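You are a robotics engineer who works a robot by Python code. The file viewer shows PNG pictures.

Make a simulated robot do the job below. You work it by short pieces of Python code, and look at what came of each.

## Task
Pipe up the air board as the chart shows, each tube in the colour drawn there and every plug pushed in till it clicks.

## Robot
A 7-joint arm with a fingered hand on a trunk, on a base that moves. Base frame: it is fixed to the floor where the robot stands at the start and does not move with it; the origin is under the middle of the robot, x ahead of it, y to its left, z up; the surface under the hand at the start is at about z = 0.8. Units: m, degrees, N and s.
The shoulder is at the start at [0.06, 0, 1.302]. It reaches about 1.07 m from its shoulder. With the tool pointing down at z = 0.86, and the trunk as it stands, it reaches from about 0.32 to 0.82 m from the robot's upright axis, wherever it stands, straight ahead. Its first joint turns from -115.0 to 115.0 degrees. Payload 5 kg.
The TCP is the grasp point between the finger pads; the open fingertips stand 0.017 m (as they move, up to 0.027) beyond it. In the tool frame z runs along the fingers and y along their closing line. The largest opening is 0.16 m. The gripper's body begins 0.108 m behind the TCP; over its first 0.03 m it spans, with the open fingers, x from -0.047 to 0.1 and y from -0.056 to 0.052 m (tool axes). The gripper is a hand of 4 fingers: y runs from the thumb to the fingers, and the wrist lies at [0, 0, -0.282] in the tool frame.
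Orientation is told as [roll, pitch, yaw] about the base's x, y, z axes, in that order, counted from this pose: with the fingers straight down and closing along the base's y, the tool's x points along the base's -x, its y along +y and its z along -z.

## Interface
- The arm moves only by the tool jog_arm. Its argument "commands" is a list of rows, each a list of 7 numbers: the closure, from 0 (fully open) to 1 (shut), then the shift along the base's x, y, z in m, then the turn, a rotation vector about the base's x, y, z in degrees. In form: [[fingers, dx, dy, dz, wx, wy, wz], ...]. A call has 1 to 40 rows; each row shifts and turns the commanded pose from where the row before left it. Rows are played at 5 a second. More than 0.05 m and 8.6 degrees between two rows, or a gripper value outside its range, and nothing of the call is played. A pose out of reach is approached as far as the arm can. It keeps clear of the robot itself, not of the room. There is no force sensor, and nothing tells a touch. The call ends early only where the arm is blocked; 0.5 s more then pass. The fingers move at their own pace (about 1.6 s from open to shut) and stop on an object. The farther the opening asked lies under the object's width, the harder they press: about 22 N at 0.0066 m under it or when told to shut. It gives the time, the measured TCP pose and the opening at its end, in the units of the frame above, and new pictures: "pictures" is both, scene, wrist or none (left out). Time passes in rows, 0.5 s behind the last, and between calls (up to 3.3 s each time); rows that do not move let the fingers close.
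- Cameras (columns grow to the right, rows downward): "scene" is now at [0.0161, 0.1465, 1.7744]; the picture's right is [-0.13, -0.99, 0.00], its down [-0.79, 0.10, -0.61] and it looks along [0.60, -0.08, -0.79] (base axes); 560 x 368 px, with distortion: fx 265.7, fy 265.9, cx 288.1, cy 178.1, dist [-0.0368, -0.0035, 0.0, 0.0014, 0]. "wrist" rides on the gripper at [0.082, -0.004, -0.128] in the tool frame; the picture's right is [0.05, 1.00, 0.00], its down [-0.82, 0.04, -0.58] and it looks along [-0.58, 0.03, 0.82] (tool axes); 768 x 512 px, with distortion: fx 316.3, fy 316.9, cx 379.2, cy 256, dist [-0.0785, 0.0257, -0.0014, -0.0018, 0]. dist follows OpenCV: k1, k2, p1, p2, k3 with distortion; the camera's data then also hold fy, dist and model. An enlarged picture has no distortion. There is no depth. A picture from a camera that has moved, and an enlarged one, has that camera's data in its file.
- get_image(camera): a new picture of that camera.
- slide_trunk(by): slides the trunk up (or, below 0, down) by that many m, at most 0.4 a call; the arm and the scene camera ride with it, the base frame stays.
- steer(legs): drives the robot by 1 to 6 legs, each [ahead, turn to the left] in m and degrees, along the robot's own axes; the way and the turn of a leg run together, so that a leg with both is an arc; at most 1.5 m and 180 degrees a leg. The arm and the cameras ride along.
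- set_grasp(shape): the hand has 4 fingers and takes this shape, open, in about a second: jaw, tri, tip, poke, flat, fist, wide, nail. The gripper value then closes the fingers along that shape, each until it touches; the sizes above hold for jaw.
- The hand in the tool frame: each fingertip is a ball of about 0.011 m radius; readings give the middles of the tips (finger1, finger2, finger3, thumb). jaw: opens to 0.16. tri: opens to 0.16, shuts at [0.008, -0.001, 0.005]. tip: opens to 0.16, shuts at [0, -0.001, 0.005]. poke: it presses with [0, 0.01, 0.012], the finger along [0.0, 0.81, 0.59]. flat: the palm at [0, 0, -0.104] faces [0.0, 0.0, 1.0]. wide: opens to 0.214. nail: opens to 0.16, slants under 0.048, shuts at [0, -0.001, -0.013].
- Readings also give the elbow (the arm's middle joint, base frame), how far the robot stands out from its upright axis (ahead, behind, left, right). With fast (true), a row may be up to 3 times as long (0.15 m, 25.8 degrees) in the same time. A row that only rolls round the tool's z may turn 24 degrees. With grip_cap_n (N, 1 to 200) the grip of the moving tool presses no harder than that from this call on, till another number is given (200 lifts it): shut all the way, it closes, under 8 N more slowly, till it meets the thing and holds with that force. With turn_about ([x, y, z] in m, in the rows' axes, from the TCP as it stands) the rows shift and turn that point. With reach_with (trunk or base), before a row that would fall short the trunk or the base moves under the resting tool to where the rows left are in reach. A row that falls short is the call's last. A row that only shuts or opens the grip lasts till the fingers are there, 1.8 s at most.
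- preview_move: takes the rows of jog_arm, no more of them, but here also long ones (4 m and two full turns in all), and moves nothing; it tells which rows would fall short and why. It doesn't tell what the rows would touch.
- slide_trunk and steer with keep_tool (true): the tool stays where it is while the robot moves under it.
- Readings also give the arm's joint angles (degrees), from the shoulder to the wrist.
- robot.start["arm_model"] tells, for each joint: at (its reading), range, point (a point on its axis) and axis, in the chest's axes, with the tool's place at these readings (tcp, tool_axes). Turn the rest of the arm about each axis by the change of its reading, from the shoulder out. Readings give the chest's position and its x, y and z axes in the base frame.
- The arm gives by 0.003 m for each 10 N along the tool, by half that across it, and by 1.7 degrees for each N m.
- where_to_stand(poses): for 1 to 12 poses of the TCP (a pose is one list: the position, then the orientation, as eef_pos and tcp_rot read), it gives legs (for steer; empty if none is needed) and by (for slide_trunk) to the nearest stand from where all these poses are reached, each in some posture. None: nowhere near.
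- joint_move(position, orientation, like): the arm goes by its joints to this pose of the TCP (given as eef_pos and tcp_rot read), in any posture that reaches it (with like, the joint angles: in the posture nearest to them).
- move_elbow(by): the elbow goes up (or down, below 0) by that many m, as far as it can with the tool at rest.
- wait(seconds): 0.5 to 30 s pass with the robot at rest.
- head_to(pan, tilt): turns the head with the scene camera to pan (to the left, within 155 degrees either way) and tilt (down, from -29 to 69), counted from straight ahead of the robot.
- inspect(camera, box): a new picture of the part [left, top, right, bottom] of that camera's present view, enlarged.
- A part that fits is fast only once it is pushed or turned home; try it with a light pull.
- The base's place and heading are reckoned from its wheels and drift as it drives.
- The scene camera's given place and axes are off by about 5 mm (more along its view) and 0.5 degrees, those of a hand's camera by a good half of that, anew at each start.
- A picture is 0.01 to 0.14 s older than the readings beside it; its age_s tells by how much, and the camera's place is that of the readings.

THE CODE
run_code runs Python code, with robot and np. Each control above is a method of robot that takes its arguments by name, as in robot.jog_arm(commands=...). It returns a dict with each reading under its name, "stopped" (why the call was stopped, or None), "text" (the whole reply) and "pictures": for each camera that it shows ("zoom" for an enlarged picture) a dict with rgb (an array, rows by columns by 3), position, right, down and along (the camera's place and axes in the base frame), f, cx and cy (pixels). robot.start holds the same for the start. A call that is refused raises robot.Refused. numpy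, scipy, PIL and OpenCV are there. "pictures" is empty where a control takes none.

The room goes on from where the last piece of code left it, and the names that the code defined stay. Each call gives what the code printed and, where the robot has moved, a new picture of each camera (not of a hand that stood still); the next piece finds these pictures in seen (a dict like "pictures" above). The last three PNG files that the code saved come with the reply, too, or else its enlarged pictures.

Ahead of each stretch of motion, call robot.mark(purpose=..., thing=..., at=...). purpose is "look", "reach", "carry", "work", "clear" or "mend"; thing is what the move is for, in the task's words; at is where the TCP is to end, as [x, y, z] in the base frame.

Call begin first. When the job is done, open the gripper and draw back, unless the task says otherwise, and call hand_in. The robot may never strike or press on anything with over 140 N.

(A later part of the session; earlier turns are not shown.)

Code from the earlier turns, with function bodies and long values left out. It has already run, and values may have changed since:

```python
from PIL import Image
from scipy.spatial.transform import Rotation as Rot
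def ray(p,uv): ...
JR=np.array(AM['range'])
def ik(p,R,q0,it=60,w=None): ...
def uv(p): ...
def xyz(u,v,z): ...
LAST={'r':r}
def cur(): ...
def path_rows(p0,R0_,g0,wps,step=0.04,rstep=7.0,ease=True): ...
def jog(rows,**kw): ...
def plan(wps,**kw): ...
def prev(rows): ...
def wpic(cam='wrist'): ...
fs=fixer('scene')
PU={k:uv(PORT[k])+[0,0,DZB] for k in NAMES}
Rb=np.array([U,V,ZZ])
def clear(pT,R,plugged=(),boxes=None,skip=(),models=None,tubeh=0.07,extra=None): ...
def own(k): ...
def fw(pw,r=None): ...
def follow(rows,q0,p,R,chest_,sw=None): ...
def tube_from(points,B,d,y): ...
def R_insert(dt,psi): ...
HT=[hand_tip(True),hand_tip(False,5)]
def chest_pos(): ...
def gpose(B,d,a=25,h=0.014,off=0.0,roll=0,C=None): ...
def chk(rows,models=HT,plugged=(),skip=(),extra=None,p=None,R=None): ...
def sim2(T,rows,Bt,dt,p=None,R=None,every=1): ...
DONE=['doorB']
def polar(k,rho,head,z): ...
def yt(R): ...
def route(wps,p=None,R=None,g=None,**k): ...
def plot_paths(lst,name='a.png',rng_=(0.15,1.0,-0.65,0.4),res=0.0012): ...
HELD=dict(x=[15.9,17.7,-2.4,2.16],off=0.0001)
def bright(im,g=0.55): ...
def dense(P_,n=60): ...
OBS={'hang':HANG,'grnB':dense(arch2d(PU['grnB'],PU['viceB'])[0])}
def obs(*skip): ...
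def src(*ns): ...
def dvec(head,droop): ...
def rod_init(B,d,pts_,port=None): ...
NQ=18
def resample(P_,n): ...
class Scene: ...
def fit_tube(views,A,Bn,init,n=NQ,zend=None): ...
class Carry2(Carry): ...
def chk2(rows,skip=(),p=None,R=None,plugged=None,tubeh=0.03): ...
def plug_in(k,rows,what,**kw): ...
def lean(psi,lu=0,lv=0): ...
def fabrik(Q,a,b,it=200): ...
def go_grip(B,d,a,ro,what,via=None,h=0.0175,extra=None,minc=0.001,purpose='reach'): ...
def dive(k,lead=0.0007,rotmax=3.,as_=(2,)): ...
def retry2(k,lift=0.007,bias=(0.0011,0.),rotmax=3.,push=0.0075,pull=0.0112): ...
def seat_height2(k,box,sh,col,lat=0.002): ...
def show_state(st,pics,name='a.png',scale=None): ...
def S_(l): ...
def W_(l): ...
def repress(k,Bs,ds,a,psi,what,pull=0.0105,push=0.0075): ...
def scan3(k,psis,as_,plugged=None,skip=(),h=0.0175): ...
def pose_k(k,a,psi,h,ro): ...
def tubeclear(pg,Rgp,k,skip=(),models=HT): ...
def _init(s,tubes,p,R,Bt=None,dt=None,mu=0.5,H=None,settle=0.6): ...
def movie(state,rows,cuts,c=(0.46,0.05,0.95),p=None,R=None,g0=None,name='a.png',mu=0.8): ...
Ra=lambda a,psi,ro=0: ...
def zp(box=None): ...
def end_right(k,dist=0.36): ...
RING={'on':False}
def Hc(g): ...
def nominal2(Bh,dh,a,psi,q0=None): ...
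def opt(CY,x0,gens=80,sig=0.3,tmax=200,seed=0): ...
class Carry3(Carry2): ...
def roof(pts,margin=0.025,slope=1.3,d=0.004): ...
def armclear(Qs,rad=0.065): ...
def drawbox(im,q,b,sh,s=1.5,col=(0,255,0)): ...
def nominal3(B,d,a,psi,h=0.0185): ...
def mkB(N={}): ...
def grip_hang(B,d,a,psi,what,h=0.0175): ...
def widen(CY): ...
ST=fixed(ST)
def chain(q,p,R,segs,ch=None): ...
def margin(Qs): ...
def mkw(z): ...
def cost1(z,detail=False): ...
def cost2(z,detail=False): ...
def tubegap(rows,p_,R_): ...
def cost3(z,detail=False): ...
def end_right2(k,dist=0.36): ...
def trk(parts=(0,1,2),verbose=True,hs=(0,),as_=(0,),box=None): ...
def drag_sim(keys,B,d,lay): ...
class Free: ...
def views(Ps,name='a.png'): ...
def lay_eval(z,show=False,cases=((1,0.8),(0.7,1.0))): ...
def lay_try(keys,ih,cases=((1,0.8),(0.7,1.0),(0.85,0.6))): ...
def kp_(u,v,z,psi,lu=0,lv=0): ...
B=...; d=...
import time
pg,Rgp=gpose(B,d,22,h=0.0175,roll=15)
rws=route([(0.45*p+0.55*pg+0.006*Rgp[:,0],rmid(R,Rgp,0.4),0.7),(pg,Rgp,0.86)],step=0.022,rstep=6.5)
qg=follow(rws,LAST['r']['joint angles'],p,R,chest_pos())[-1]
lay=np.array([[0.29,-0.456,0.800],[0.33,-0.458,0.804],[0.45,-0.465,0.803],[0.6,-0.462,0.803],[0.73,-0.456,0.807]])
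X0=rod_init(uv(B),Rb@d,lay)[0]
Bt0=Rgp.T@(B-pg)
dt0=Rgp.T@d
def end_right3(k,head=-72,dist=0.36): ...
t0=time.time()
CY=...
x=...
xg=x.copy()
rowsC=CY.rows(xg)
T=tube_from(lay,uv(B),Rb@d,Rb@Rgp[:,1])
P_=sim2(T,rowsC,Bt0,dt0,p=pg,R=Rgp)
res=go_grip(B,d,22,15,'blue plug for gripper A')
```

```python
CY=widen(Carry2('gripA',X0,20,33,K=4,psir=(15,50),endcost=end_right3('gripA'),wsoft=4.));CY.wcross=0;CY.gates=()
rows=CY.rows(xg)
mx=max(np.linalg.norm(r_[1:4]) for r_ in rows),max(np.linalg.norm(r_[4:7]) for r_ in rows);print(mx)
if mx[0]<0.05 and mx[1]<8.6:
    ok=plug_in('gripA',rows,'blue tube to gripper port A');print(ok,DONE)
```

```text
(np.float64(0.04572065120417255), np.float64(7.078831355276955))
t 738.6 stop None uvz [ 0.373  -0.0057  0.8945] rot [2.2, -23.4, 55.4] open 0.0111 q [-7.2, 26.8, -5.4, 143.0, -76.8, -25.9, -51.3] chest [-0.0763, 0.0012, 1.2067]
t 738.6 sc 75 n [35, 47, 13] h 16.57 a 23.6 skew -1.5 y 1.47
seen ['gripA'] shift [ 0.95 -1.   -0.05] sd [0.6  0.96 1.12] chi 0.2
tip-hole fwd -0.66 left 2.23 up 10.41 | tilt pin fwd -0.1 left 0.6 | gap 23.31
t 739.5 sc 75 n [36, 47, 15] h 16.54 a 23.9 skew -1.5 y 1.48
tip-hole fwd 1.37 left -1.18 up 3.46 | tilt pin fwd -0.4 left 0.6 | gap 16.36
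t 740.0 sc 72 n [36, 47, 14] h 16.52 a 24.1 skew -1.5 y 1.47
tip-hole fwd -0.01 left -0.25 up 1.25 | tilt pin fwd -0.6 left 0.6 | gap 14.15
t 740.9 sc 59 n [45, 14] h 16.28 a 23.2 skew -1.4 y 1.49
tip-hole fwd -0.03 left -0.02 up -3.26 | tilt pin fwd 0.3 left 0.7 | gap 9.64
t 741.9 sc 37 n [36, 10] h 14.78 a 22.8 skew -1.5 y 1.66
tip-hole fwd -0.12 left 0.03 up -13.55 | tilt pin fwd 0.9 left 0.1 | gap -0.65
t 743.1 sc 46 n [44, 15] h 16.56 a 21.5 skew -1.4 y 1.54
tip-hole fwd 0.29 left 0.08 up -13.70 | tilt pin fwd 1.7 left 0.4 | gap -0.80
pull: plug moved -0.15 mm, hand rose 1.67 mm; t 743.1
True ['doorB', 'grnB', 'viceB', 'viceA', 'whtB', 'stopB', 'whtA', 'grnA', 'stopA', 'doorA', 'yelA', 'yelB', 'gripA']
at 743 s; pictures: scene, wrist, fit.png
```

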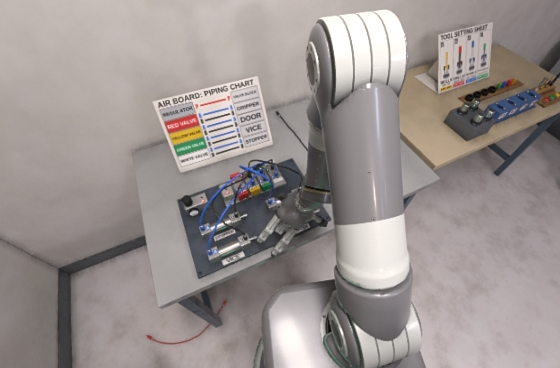

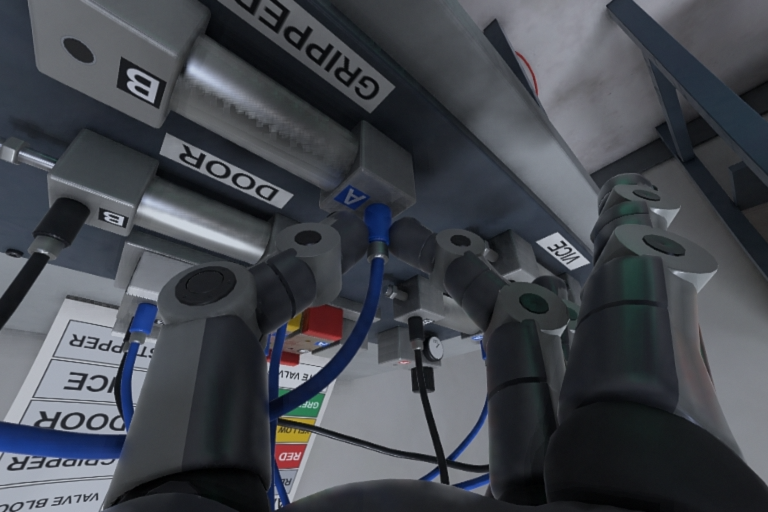

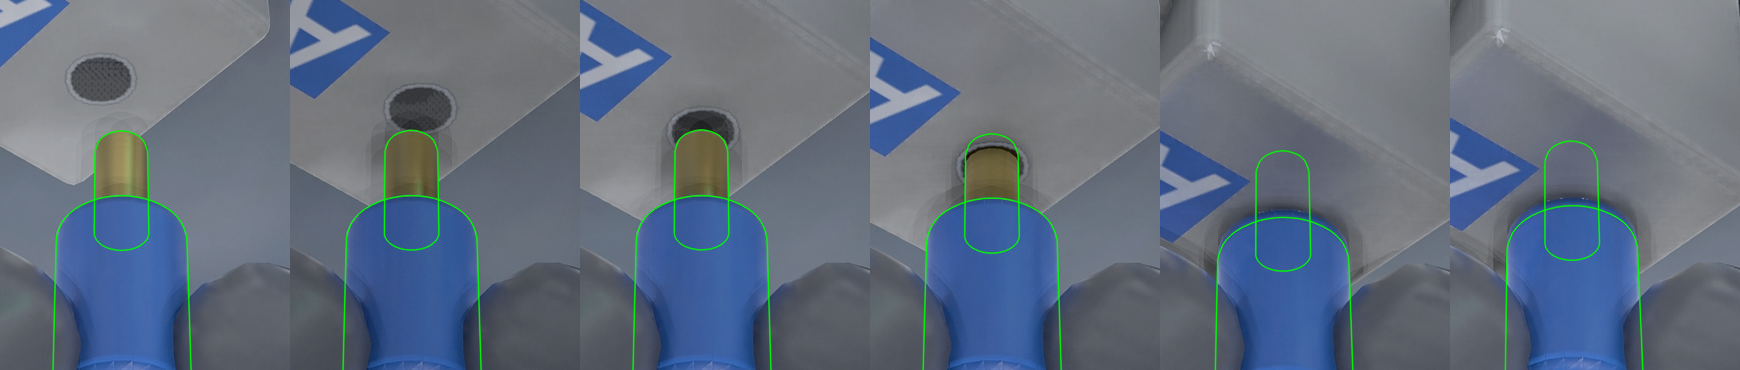

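```python
w=fw(wpic());sc=fs(robot.get_image(camera='scene')['pictures']['scene'])
init=P_.copy();init[:,2]-=0.023*np.clip(1-np.arange(len(P_))/len(P_)*1.2,0,1)
Qf=fit_tube([(w,[(378,275),(374,300),(362,335),(340,365),(310,392),(275,411),(120,444),(60,442),(5,437)])],'gripA',None,init,zend=0.807)
print(Qf.round(3))
p,R=cur()
wps=[(p-0.05*R[:,2]+[0,0,-0.004],R,0.72),(xyz(0.345,-0.07,0.985),lean(55,-8,4),0.6),(xyz(0.385,-0.17,1.01),lean(80,0,12),0.6)]
rows=[[0.86,0,0,-0.004,0,0,0]]+route(wps,p=p+[0,0,-0.004],R=R,g=0.86,step=0.03)
prev(rows);chk(rows,extra=obs());chk(rows,extra=dense(Qf,100)[8:]);print(follow(rows,LAST['r']['joint angles'],p,R,chest_pos()).round(0)[[0,3,6,-1]])
```

```text
fit cost 3.5
[[ 0.376 -0.003  0.881]
 [ 0.375 -0.008  0.906]
 [ 0.37  -0.021  0.927]
 [ 0.364 -0.04   0.943]
 [ 0.355 -0.062  0.952]
 [ 0.346 -0.086  0.955]
 [ 0.336 -0.11   0.953]
 [ 0.327 -0.133  0.948]
 [ 0.317 -0.155  0.94 ]
 [ 0.308 -0.177  0.931]
 [ 0.299 -0.198  0.92 ]
 [ 0.29  -0.219  0.908]
 [ 0.281 -0.239  0.895]
 [ 0.272 -0.259  0.881]
 [ 0.264 -0.278  0.867]
 [ 0.255 -0.297  0.853]
 [ 0.247 -0.316  0.838]
 [ 0.239 -0.335  0.823]
 [ 0.231 -0.354  0.807]]
13 rows: every row is in reach
fingertips at the last pose, as now bent (base frame): [[0.316, -0.088, 1.009], [0.404, -0.045, 1.006], [0.32, -0.028, 1.016], [0.434, -0.041, 1.007]]
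1 14 39 50 41 35 30 29 36 44 50 60 64 ('thumb', 'gripA')
-2 0 5 -2 -7 -7 -1 7 20 29 40 55 60 ('thumb', 'tube')
[[  -8.   32.   -6.  142.  -66.  -27.  -61.    1.]
 [  -7.   19.   -8.  144. -102.  -26.  -29.    1.]
 [ -27.   18.  -25.  132. -147.  -44.   21.    1.]
 [  -6.   22.  -22.  118. -141.  -59.  -23.    1.]]
at 743 s; pictures: scene, wrist
```

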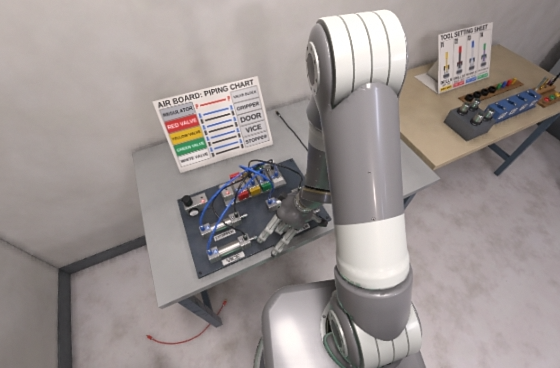

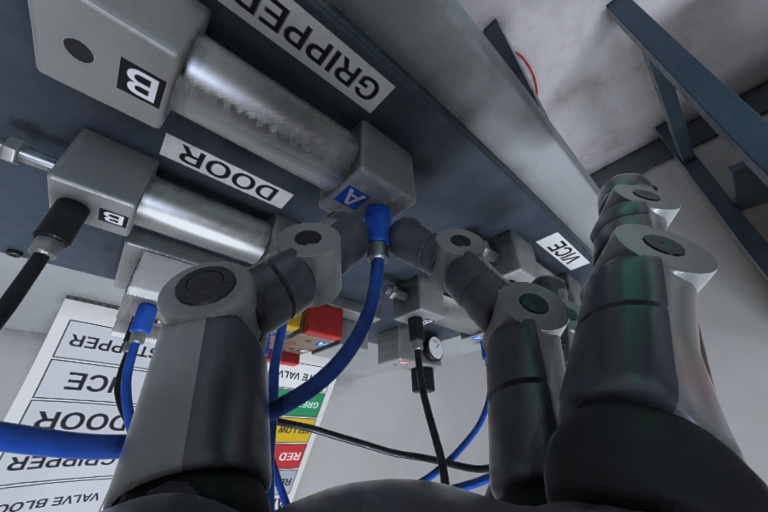

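```python
z=robot.inspect(camera='scene',box=[250,150,450,290])['pictures']['zoom'];Image.fromarray(bright(z['rgb'],0.8)).save('s.png')
z2=robot.inspect(camera='wrist',box=[0,256,384,512])['pictures']['zoom'];Image.fromarray(z2['rgb']).save('z.png')
print(uv(w['position']))
im=w['rgb'].astype(int)
for c in (5,30,60,90,115):
    col=im[400:480,c];m=(col[:,2]-col[:,0]>35);ys=np.where(m)[0]+400
    o,d1=ray(w,(c,ys.min()-0.5));o,d2=ray(w,(c,ys.max()+0.5));a=np.arccos(d1@d2);print(c,ys.min(),ys.max(),round(0.006/a,3),uv(o+(d1+d2)/2*0.006/a))
```

```text
[ 0.2811 -0.0859  0.9545]
5 423 453 0.107 [ 0.3871 -0.0972  0.9537]
30 426 455 0.107 [ 0.3877 -0.0935  0.9543]
60 431 458 0.111 [ 0.3919 -0.0886  0.9552]
90 434 459 0.115 [ 0.3963 -0.0829  0.9557]
115 436 459 0.121 [ 0.4021 -0.0773  0.9561]
at 743 s; pictures: s.png, z.png
```

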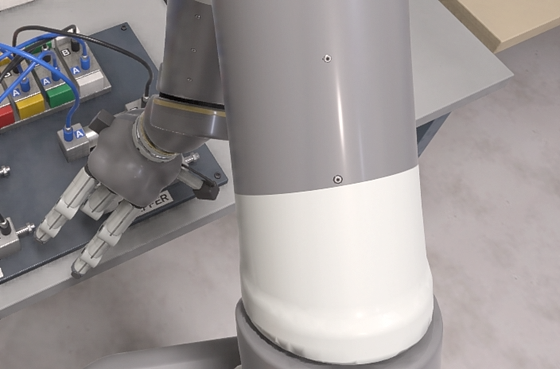

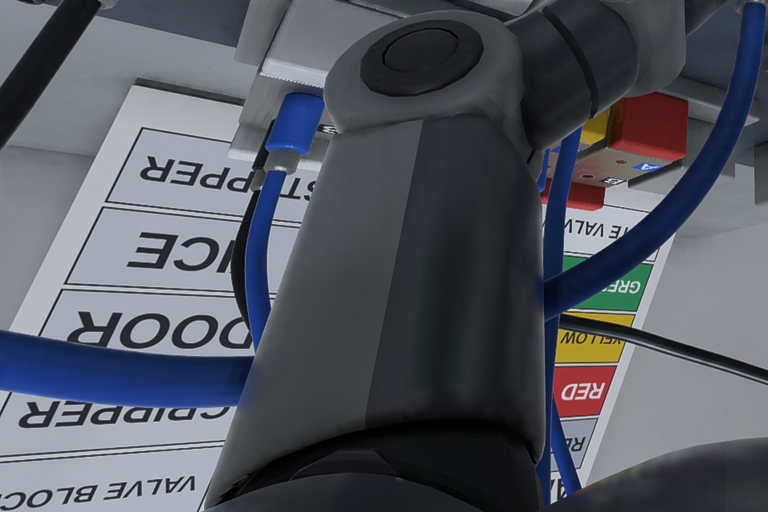

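```python
Qa=init.copy();Qb=init.copy();Qb[:,0]=0.376+(Qb[:,0]-0.376)*0.35
p,R=cur()
wps=[(p-0.05*R[:,2]+[0,0,-0.004],R,0.78),(xyz(0.318,-0.045,0.975),lean(48,14,10),0.68),(xyz(0.34,-0.11,1.03),lean(68,5,14),0.6),(xyz(0.40,-0.20,1.01),lean(90,0,20),0.6)]
rows=[[0.86,0,0,-0.004,0,0,0]]+route(wps,p=p+[0,0,-0.004],R=R,g=0.86,step=0.03)
t=prev(rows);c0=chk(rows,extra=obs());c1=chk(rows,extra=dense(Qa,100)[8:]);c2=chk(rows,extra=dense(Qb,100)[8:]);print(follow(rows,LAST['r']['joint angles'],p,R,chest_pos()).round(0)[[0,3,6,9,-1]])
```

```text
14 rows: would fall short: row 5, 6 (row 5: joint 4 at its end (1 is at the shoulder); short by 0.019 m and 3.0 degrees; another posture of the arm reaches the last pose; with reach_with the robot looks for a place from which the rows are in reach)
fingertips at the last pose, as now bent (base frame): [[0.349, -0.128, 1.001], [0.428, -0.07, 1.006], [0.342, -0.069, 1.017], [0.457, -0.062, 1.008]]
1 14 40 59 69 79 80 79 75 71 70 71 77 80 ('thumb', 'gripA')
1 13 10 15 33 54 68 78 86 88 89 89 88 86 ('thumb', 'gripA')
0 -2 -6 2 20 39 50 59 67 70 73 76 79 80 ('thumb', 'tube')
[[  -8.   32.   -6.  142.  -66.  -27.  -61.    1.]
 [  -5.   19.   -7.  146.  -93.  -26.  -40.    1.]
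 [ -13.    5.  -18.  146. -134.  -31.  -12.    1.]
 [  -8.   12.  -21.  129. -139.  -56.  -17.    1.]
 [   3.   28.  -19.  109. -132.  -71.  -36.    1.]]
at 743 s; pictures: scene, wrist
```

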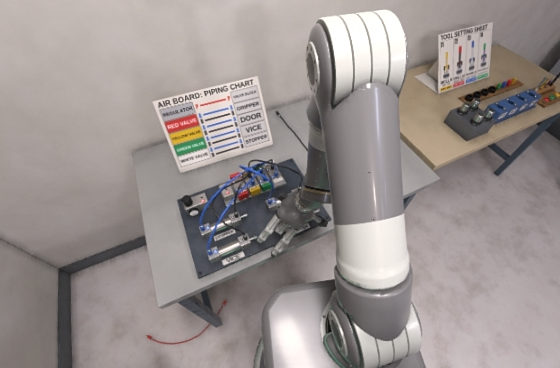

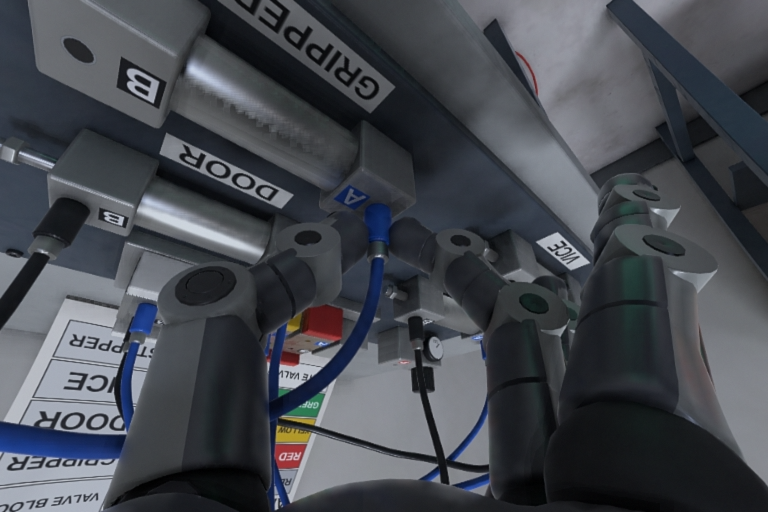

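```python
wps=[(xyz(0.342,-0.018,0.905),lean(40,11,12),0.8),(xyz(0.318,-0.045,0.97),lean(48,-1,10),0.68),(xyz(0.34,-0.11,1.03),lean(68,-3,14),0.6),(xyz(0.40,-0.20,1.01),lean(90,0,20),0.6)]
rows=[[0.86,0,0,-0.004,0,0,0]]+route(wps,p=p+[0,0,-0.004],R=R,g=0.86,step=0.03)
t=prev(rows);c0=chk(rows,extra=obs());c1=chk(rows,extra=dense(Qa,100)[8:]);c2=chk(rows,extra=dense(Qb,100)[8:]);print(follow(rows,LAST['r']['joint angles'],p,R,chest_pos()).round(0)[[0,3,6,9,-1]])
if 'every row' in t and c0>0 and c2>-0.006:
    robot.mark(purpose='reach',thing='free length of the blue tube, to swing its other plug to the front',at=list(map(float,wps[-1][0])))
    r=jog(rows,grip_cap_n=12)
    z=robot.inspect(camera='scene',box=[230,130,430,270])['pictures']['zoom'];Image.fromarray(bright(z['rgb'],0.8)).save('s.png')
```

```text
14 rows: every row is in reach
fingertips at the last pose, as now bent (base frame): [[0.348, -0.128, 1.001], [0.428, -0.07, 1.006], [0.342, -0.069, 1.017], [0.457, -0.061, 1.008]]
1 10 30 55 65 64 63 65 69 68 69 71 77 80 ('thumb', 'gripA')
1 10 18 27 38 53 66 76 84 87 88 88 87 86 ('thumb', 'gripA')
0 2 0 7 20 34 47 56 65 68 71 75 79 80 ('thumb', 'tube')
[[  -8.   32.   -6.  142.  -66.  -27.  -61.    1.]
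 [ -16.   20.  -14.  143. -118.  -25.  -13.    1.]
 [ -25.   13.  -28.  135. -144.  -48.   11.    1.]
 [ -15.   16.  -28.  124. -139.  -63.  -11.    1.]
 [  -1.   29.  -24.  109. -129.  -72.  -38.    1.]]
t 746.5 stop None uvz [ 0.398  -0.199   1.0134] rot [-0.1, -20.1, 108.0] open 0.0617 q [-6.6, 30.2, -30.5, 109.1, -125.0, -74.4, -40.1] chest [-0.0758, 0.0013, 1.2054]
at 747 s; pictures: scene, wrist, s.png
```

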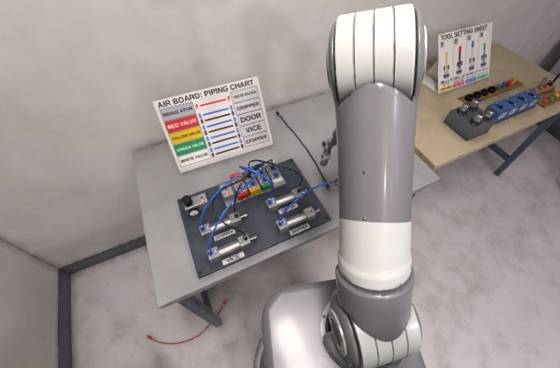

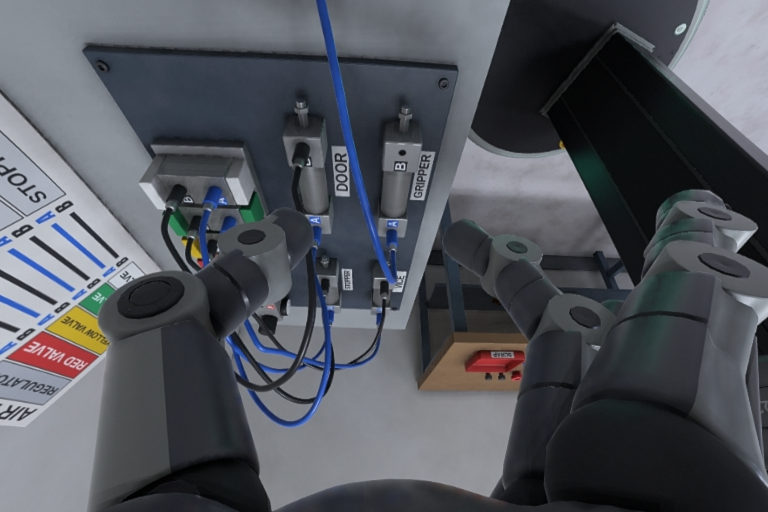

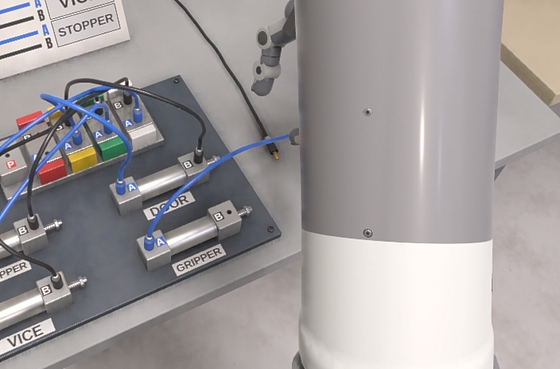

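```python
w=fw(wpic());zs=fs(z)
Qf=fit_tube([(zs,[(153,224),(160,210),(175,195),(195,178),(215,161),(240,149),(265,142),(288,138)]),(w,[(392,262),(384,268),(372,230),(358,175),(345,120),(333,60),(321,5)])],'gripA',None,init,zend=0.807)
print(Qf.round(3));show_state({'b':('gripA',None,Qf)},[zs,w])
```

```text
fit cost 4.0
[[ 0.376 -0.003  0.881]
 [ 0.376 -0.007  0.906]
 [ 0.376 -0.018  0.929]
 [ 0.377 -0.034  0.949]
 [ 0.379 -0.056  0.963]
 [ 0.384 -0.08   0.97 ]
 [ 0.39  -0.104  0.971]
 [ 0.396 -0.128  0.965]
 [ 0.403 -0.15   0.955]
 [ 0.41  -0.171  0.941]
 [ 0.417 -0.19   0.925]
 [ 0.423 -0.208  0.909]
 [ 0.43  -0.227  0.892]
 [ 0.436 -0.246  0.876]
 [ 0.442 -0.265  0.861]
 [ 0.449 -0.285  0.846]
 [ 0.455 -0.305  0.833]
 [ 0.462 -0.326  0.819]
 [ 0.469 -0.347  0.807]]
at 747 s; pictures: a.png
```

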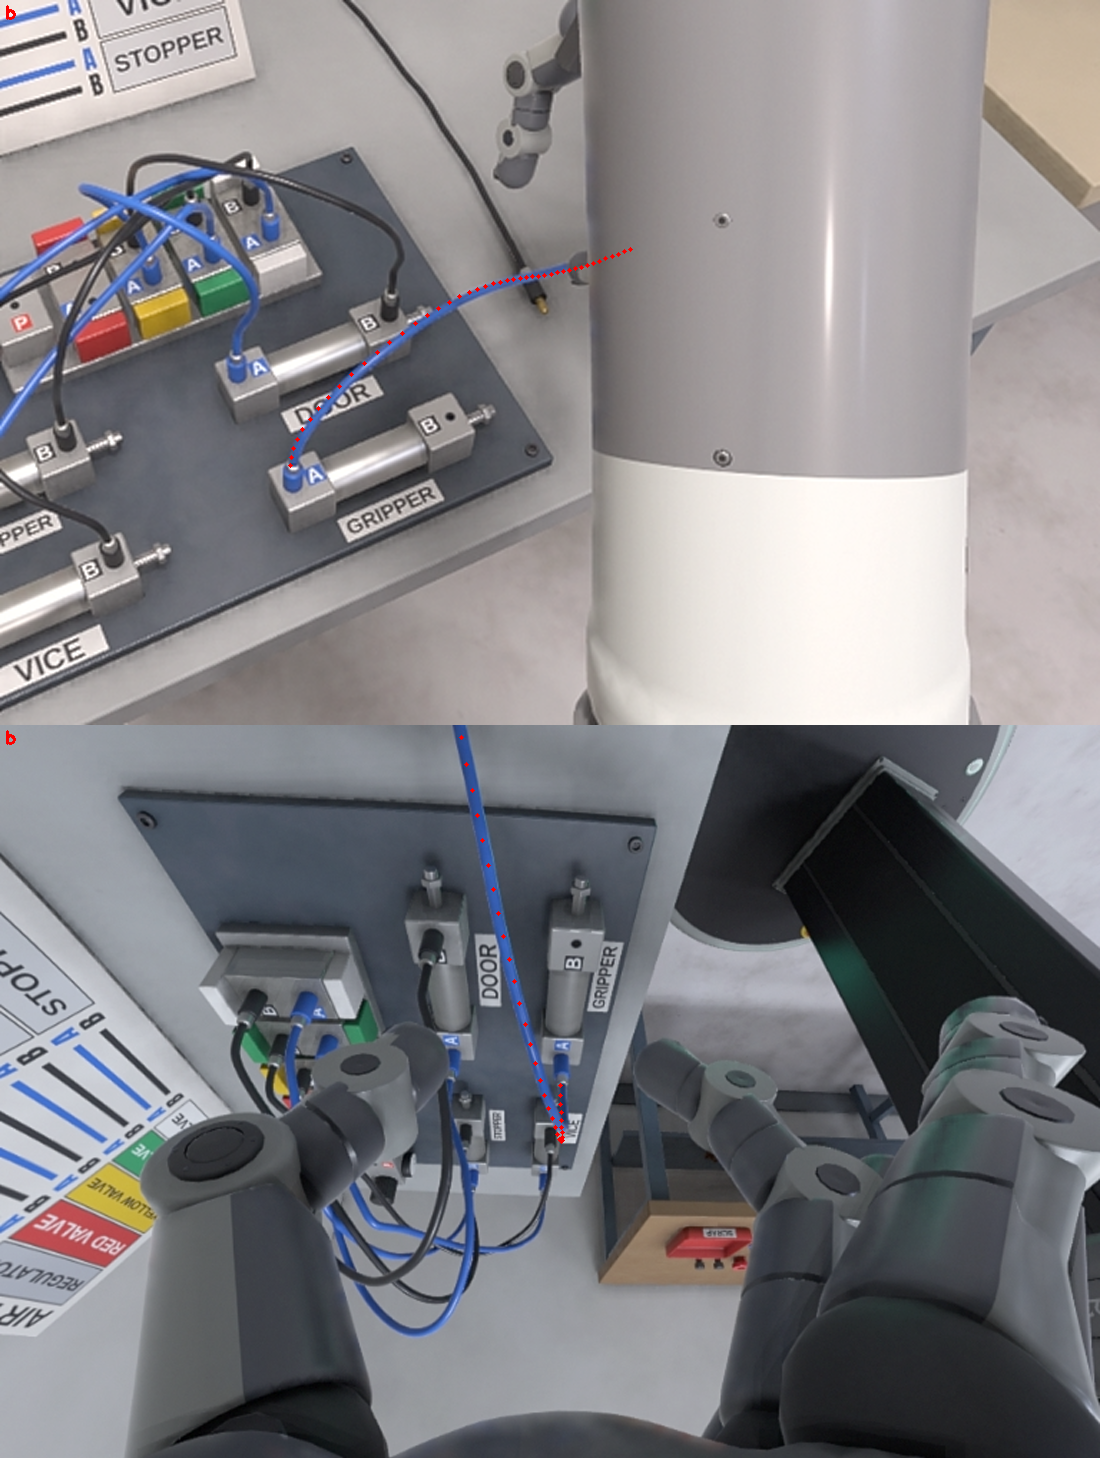

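```python
RING['on']=True
p,R=cur()
Xt=Qf[10]*0.5+Qf[11]*0.5
Rh=lean(104,-6,25);ph=xyz(*Xt)+0.028*Rh[:,2];print(uv(ph))
rowsH=route([(ph-0.045*Rh[:,2],Rh,0.6),(ph,Rh,0.6)],step=0.025)+[[1,0,0,0,0,0,0]]
k='gripA'
wpsS=[(polar(k,0.19,-82,0.965),lean(96,0,10),1),(polar(k,0.17,-115,0.975),lean(65,0,4),1),(polar(k,0.155,-152,0.93),lean(30,0,0),1),(xyz(0.235,-0.003,0.855),lean(0,0,0),1)]
rowsS=route(wpsS,p=ph,R=Rh,g=1,step=0.035)
prev(rowsH+rowsS);chk2(rowsH+rowsS);chk(rowsH+rowsS,extra=obs())
print(follow(rowsH+rowsS,LAST['r']['joint angles'],p,R,chest_pos()).round(0)[::4])
S=movie({'b':('gripA',None,Qf)},rowsH+rowsS+[[1,0,0,0,0,0,0]]*4+[[0.6,0,0,0,0,0,0]]*5,[len(rowsH),len(rowsH)+7,len(rowsH+rowsS)+4],c=(0.35,-0.12,0.8))
print([m for m in dir(S) if not m.startswith('_')])
```

```text
[ 0.4175 -0.1872  0.8919]
25 rows: would fall short: row 19, 20, 21, 22, 23, 24 (row 19: joint 4 at its end (1 is at the shoulder); short by 0.011 m and 2.0 degrees; the last pose is in reach with the trunk moved by 0.1 m; with reach_with the robot looks for a place from which the rows are in reach)
fingertips at the last pose, as now bent (base frame): [[0.159, 0.178, 0.867], [0.213, 0.109, 0.846], [0.216, 0.197, 0.867], [0.239, 0.027, 0.848]]
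 rigid 127 108 90 74 59 42 34 48 60 82 102 112 113 114 117 122 125 127 127 127 122 110 97 83 69 ('thumb', 'plug doorB')
77 71 67 64 60 49 43 43 45 52 59 63 72 83 97 112 120 120 121 121 119 108 92 67 54 ('thumb', 'tube')
[[  -6.   32.  -29.  107. -124.  -76.  -42.    1.]
 [  -1.   46.  -24.   98. -122.  -77.  -53.    1.]
 [  -4.   44.  -25.  104. -123.  -70.  -56.    1.]
 [ -23.   26.  -40.  124. -134.  -51.  -37.    1.]
 [ -39.   17.  -52.  141. -141.  -38.   -9.    1.]
 [ -51.   18.  -50.  147. -130.  -24.   13.    0.]
 [ -38.   29.  -22.  147.  -87.  -12.    3.    0.]]
 tension 0.0 0.0 0.0 0.0 0.0 0.0 0.0 0.0
 tension 0.0 0.0 0.0 0.0 0.0 0.0 0.0
 tension 0.0 0.0 0.0 0.0 0.0 0.0 0.0 0.0 0.0 0.0 0.0 0.0 0.0 0.0
 tension 0.0 0.0 0.0 0.0 0.0
['Bt', 'caps', 'd', 'draw', 'dt', 'go', 'hand', 'm', 'names', 'plug', 'pts', 'read', 'rest', 'run', 'state', 'tubes']
at 747 s; pictures: scene, wrist, a.png
```

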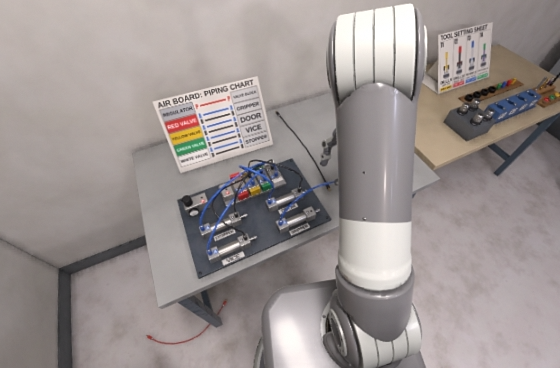

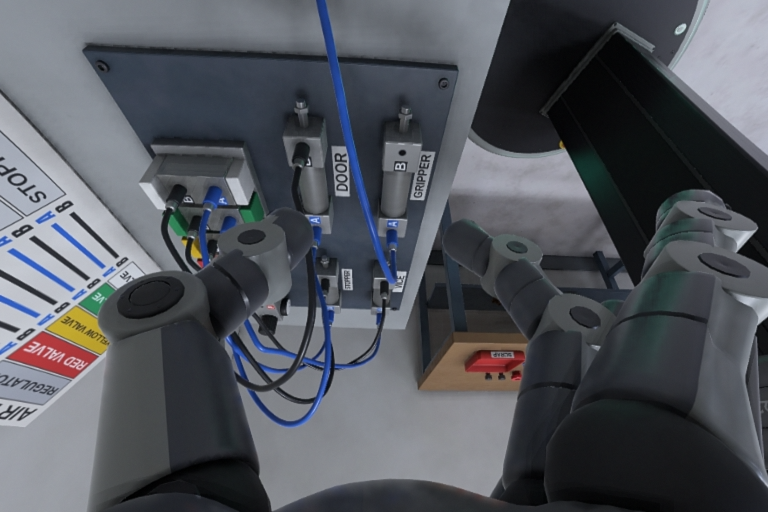

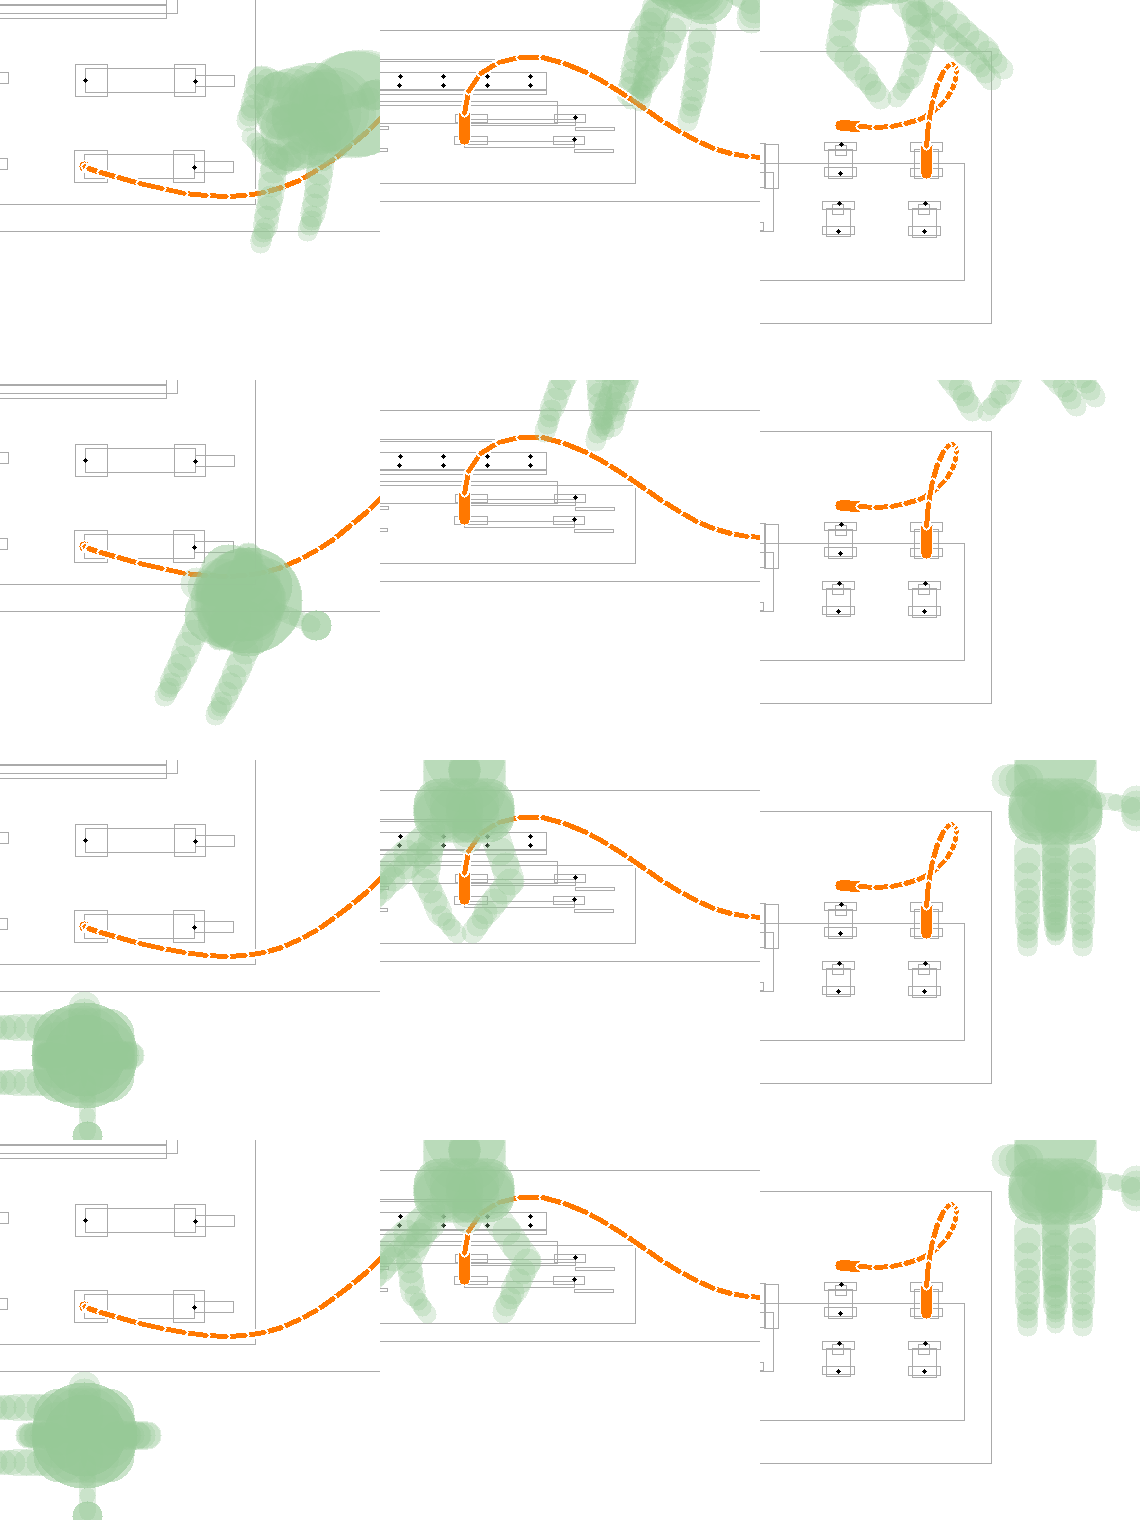

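```python
def hang_pred(A,head=180):
    P=PU[A];hd=np.array([np.cos(np.radians(head)),np.sin(np.radians(head)),0])
    pts=np.array([P+[0,0,0.03],P+0.015*hd+[0,0,0.07],P+0.06*hd+[0,0,0.085],P+0.11*hd+[0,0,0.04],P+0.13*hd+[0,0,-0.06],P+0.135*hd+[0,0,-0.30]])
    S=Scene({'b':(A,None,resample(dense(pts,100),NQ))},np.array([0.,-0.6,1.3]),Rb@lean(0),settle=4.0,mu=0.5);return S
S=hang_pred('gripA');Ph=S.pts('b');print(Ph.round(3));print(S.plug('b'))
S=hang_pred('gripA',-150);Ph2=S.pts('b');print(Ph2[::3].round(3));print(S.plug('b'))
```

```text
[[ 0.376 -0.003  0.881]
 [ 0.366 -0.003  0.904]
 [ 0.342 -0.003  0.914]
 [ 0.317 -0.003  0.91 ]
 [ 0.296 -0.003  0.895]
 [ 0.281 -0.003  0.875]
 [ 0.27  -0.003  0.852]
 [ 0.262 -0.003  0.828]
 [ 0.256 -0.003  0.803]
 [ 0.252 -0.003  0.777]
 [ 0.249 -0.003  0.752]
 [ 0.247 -0.003  0.727]
 [ 0.246 -0.003  0.701]
 [ 0.245 -0.003  0.676]
 [ 0.244 -0.003  0.65 ]
 [ 0.243 -0.003  0.625]
 [ 0.243 -0.003  0.599]
 [ 0.242 -0.003  0.573]
 [ 0.242 -0.003  0.548]]
(array([ 0.2416, -0.0032,  0.518 ]), array([-0.0145,  0.    , -0.9999]))
[[ 0.376 -0.003  0.881]
 [ 0.325 -0.033  0.91 ]
 [ 0.284 -0.056  0.852]
 [ 0.269 -0.065  0.777]
 [ 0.263 -0.068  0.701]
 [ 0.261 -0.07   0.625]
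 [ 0.26  -0.07   0.548]]
(array([ 0.2596, -0.0705,  0.518 ]), array([-0.0126, -0.0073, -0.9999]))
at 747 s; pictures: none, as the robot has not moved
```

```python
wpsS=[(polar(k,0.195,-88,0.95),lean(92,-6,12),1),(polar(k,0.19,-118,0.935),lean(62,-12,8),1),(polar(k,0.165,-152,0.875),lean(28,-8,3),1),(xyz(0.232,-0.006,0.815),lean(0,3,0),1)]
rowsS=route(wpsS,p=ph,R=Rh,g=1,step=0.03)
wpsD=[(xyz(0.236,-0.004,0.72),lean(0,14,0),0.6),(xyz(0.238,-0.003,0.555),lean(0,22,0),0.6)]
rowsD=[[0.6,0,0,0,0,0,0]]+route(wpsD,p=wpsS[-1][0],R=wpsS[-1][1],g=0.6,step=0.035)
prev(rowsH+rowsS+rowsD);chk2(rowsH+rowsS+rowsD)
print(follow(rowsH+rowsS+rowsD,LAST['r']['joint angles'],p,R,chest_pos()).round(0)[::3])
S=movie({'b':('gripA',None,Qf)},rowsS+rowsD,[5,9,len(rowsS)],c=(0.33,-0.15,0.8),p=ph,R=Rh,g0=1)
```

```text
35 rows: would fall short: row 22, 23, 24, 25, 27, 28 (row 22: joint 4 at its end (1 is at the shoulder); short by 0.022 m and 7.0 degrees; another posture of the arm reaches the last pose; with reach_with the robot looks for a place from which the rows are in reach)
fingertips at the last pose, as now bent (base frame): [[0.159, 0.178, 0.555], [0.218, 0.11, 0.547], [0.211, 0.195, 0.577], [0.244, 0.028, 0.549]]
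 rigid 127 108 90 74 59 42 34 48 59 83 100 97 94 92 94 99 97 95 96 90 83 77 71 54 43 43 36 33 33 40 48 58 61 65 71 ('f3', 'table')
[[  -6.   32.  -29.  107. -124.  -76.  -42.    1.]
 [  -1.   44.  -24.   98. -122.  -80.  -51.    1.]
 [  -2.   48.  -23.  100. -121.  -73.  -56.    1.]
 [  -9.   40.  -29.  107. -126.  -68.  -50.    1.]
 [ -20.   35.  -39.  118. -133.  -60.  -31.    1.]
 [ -27.   34.  -45.  129. -134.  -54.  -14.    1.]
 [ -36.   33.  -45.  142. -126.  -39.   -2.    1.]
 [ -35.   33.  -31.  147. -103.  -21.   -3.    0.]
 [ -42.   40.  -24.  147.  -42.  -23.  -33.    0.]
 [ -47.   56.  -25.  147.  -17.  -46.  -37.    0.]
 [ -46.   79.  -17.  144.    9.  -70.  -37.    1.]
 [ -45.   96.  -12.  130.   20.  -77.  -38.    1.]]
 tension 0.0 0.0 0.0 0.0 0.0
 tension 0.0 0.0 0.0 0.0
 tension 0.0 0.0 0.0 0.0 0.0 0.0 0.0 0.0
 tension 0.0 0.0 0.0 0.0 0.0 0.0 0.0 0.0 0.0 0.0
at 747 s; pictures: scene, wrist, a.png
```

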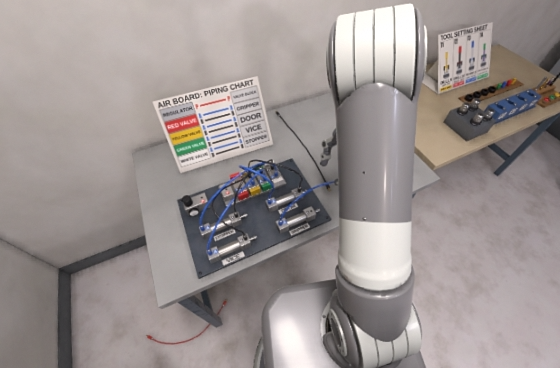

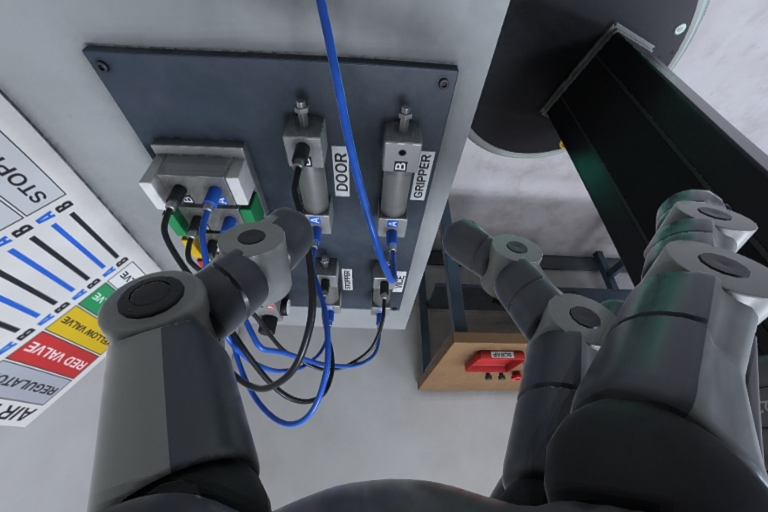

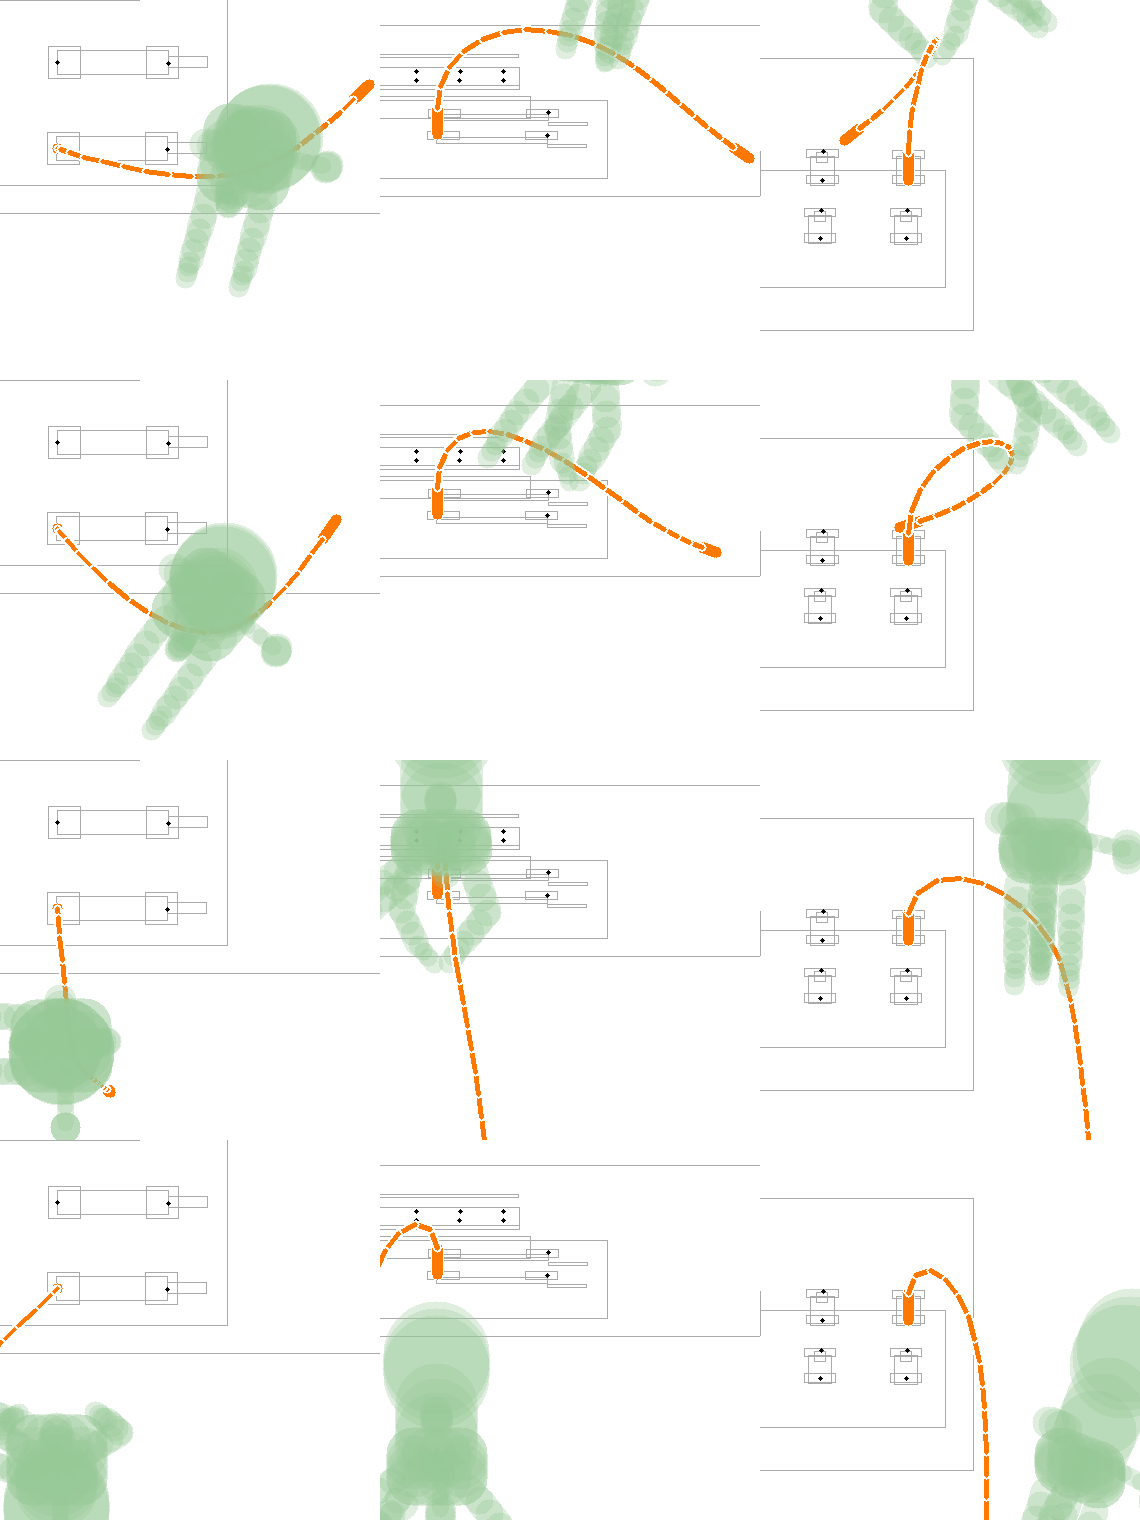

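```python
print(chest_pos());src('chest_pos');print(JR)
q_now=np.array(LAST['r']['joint angles'])
Bh=xyz(0.2416,-0.003,0.518);dh=dvec(0,89)
ro=min(np.arange(-180,180,0.5),key=lambda ro:abs((yt(gpose(Bh,dh,24,roll=ro)[1])[1]-18+180)%360-180));pgh,Rgh=gpose(Bh,dh,24,roll=ro);print(uv(pgh),ro)
for dz in (0.06,0.1,0.13,0.16):
    ch=chest_pos()+[0,0,dz];q1=q_now.copy()
    for t_ in np.linspace(0,1,6)[1:]: q1,ok=ik(p-(chest_pos()+[0,0,dz*t_]),R,q1)
    Qs=follow(rowsH+rowsS+rowsD+plan.__globals__['path_rows'](wpsD[-1][0],wpsD[-1][1],0.6,[(pgh,Rgh,0.86)]),q1,p,R,ch);print(dz,margin([Qs]),Qs[-1].round(0),Qs[:,3].max())
```

```text
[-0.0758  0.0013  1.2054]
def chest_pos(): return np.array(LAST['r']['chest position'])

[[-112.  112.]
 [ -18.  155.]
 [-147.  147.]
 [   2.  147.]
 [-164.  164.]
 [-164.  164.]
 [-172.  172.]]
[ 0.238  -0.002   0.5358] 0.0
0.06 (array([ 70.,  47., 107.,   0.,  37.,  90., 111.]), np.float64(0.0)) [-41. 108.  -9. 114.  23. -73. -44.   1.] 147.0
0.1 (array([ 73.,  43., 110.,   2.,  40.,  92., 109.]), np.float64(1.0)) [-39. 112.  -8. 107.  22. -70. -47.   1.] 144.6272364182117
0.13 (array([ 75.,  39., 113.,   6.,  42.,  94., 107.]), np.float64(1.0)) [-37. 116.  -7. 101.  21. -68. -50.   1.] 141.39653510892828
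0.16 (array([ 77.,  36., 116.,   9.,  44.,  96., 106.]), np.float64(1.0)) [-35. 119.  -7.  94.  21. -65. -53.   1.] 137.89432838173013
at 747 s; pictures: none, as the robot has not moved
```

```python
RING['on']=False
ch=chest_pos()+[0,0,0.1];q1=q_now.copy()
for t_ in np.linspace(0,1,6)[1:]: q1,ok=ik(p-(chest_pos()+[0,0,0.1*t_]),R,q1)
Qs=follow(rowsH+rowsS+rowsD+path_rows(wpsD[-1][0],wpsD[-1][1],0.6,[(pgh,Rgh,0.86)]),q1,p,R,ch);q_h=Qs[-1][:7]
Bt0=Rgh.T@(Bh-pgh);dt0=Rgh.T@dh
def hang_state2(st,nm,A,Pp,B,d):
    X0=rod_init(uv(B),Rb@d,Pp[1:-2][::-1],port=A)[0];Q=fabrik(resample(X0[1:-1][::-1],NQ),PU[A]+[0,0,0.03],uv(B-0.03*d));return dict(st,**{nm:(A,'held',Q)}),X0
ST1,X0=hang_state2(ST,'gripA','gripA',Ph,Bh,dh);print(X0[::3].round(3))
for nm,v in OBS.items(): print(nm,v[v[:,2].argmax()].round(3))
# hand clearance at the port, by heading
for psi in range(-160,-59,10):
    Ri=R_insert(dt0,0);Rk=Rb.T@Rot.from_rotvec([0,0,psi],degrees=True).as_matrix()@Rb@Ri;o=[]
    for hz in (0,0.023):
        pk=xyz(*PU['redA'])+[0,0,hz]-Rk@Bt0;o.append((round(clear(uv(pk),Rk,DONE,skip=own('redA'),models=HT[:1],tubeh=0.03)[0]*1e3),tuple(tubeclear(pk,Rk,'redA',models=HT[:1]))))
    print(psi,[(a,round(b[0]*1e3),b[1]) for a,b in o])
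plot_paths([(v,(0,160,0)) for v in OBS.values()],name='a.png',rng_=(0.3,0.75,-0.25,0.35),res=0.0007)
```

```text
[[ 0.242 -0.003  0.519]
 [ 0.243 -0.003  0.605]
 [ 0.245 -0.003  0.692]
 [ 0.251 -0.003  0.778]
 [ 0.274 -0.003  0.861]
 [ 0.336 -0.003  0.914]
 [ 0.376 -0.003  0.849]]
grnB [0.461 0.184 0.971]
grnA [0.501 0.031 0.994]
whtB [0.478 0.062 1.043]
whtA [0.529 0.03  1.009]
doorA [0.485 0.049 1.068]
doorB [ 0.487 -0.025  1.053]
-160 [(-14, -9, 'doorB'), (3, -10, 'grnB')]
-150 [(-6, -7, 'doorB'), (4, -10, 'grnB')]
-140 [(-7, -4, 'doorB'), (9, -2, 'grnB')]
-130 [(5, 3, 'doorB'), (17, -5, 'grnB')]
-120 [(5, 3, 'grnB'), (22, -9, 'grnB')]
-110 [(9, -4, 'grnB'), (24, -11, 'grnB')]
-100 [(14, -10, 'grnB'), (23, -5, 'grnB')]
-90 [(15, -12, 'grnB'), (21, 0, 'grnB')]
-80 [(20, -7, 'whtA'), (24, -2, 'whtA')]
-70 [(17, -21, 'whtA'), (29, -10, 'whtA')]
-60 [(7, -31, 'whtA'), (21, -13, 'whtA')]
at 747 s; pictures: a.png
```

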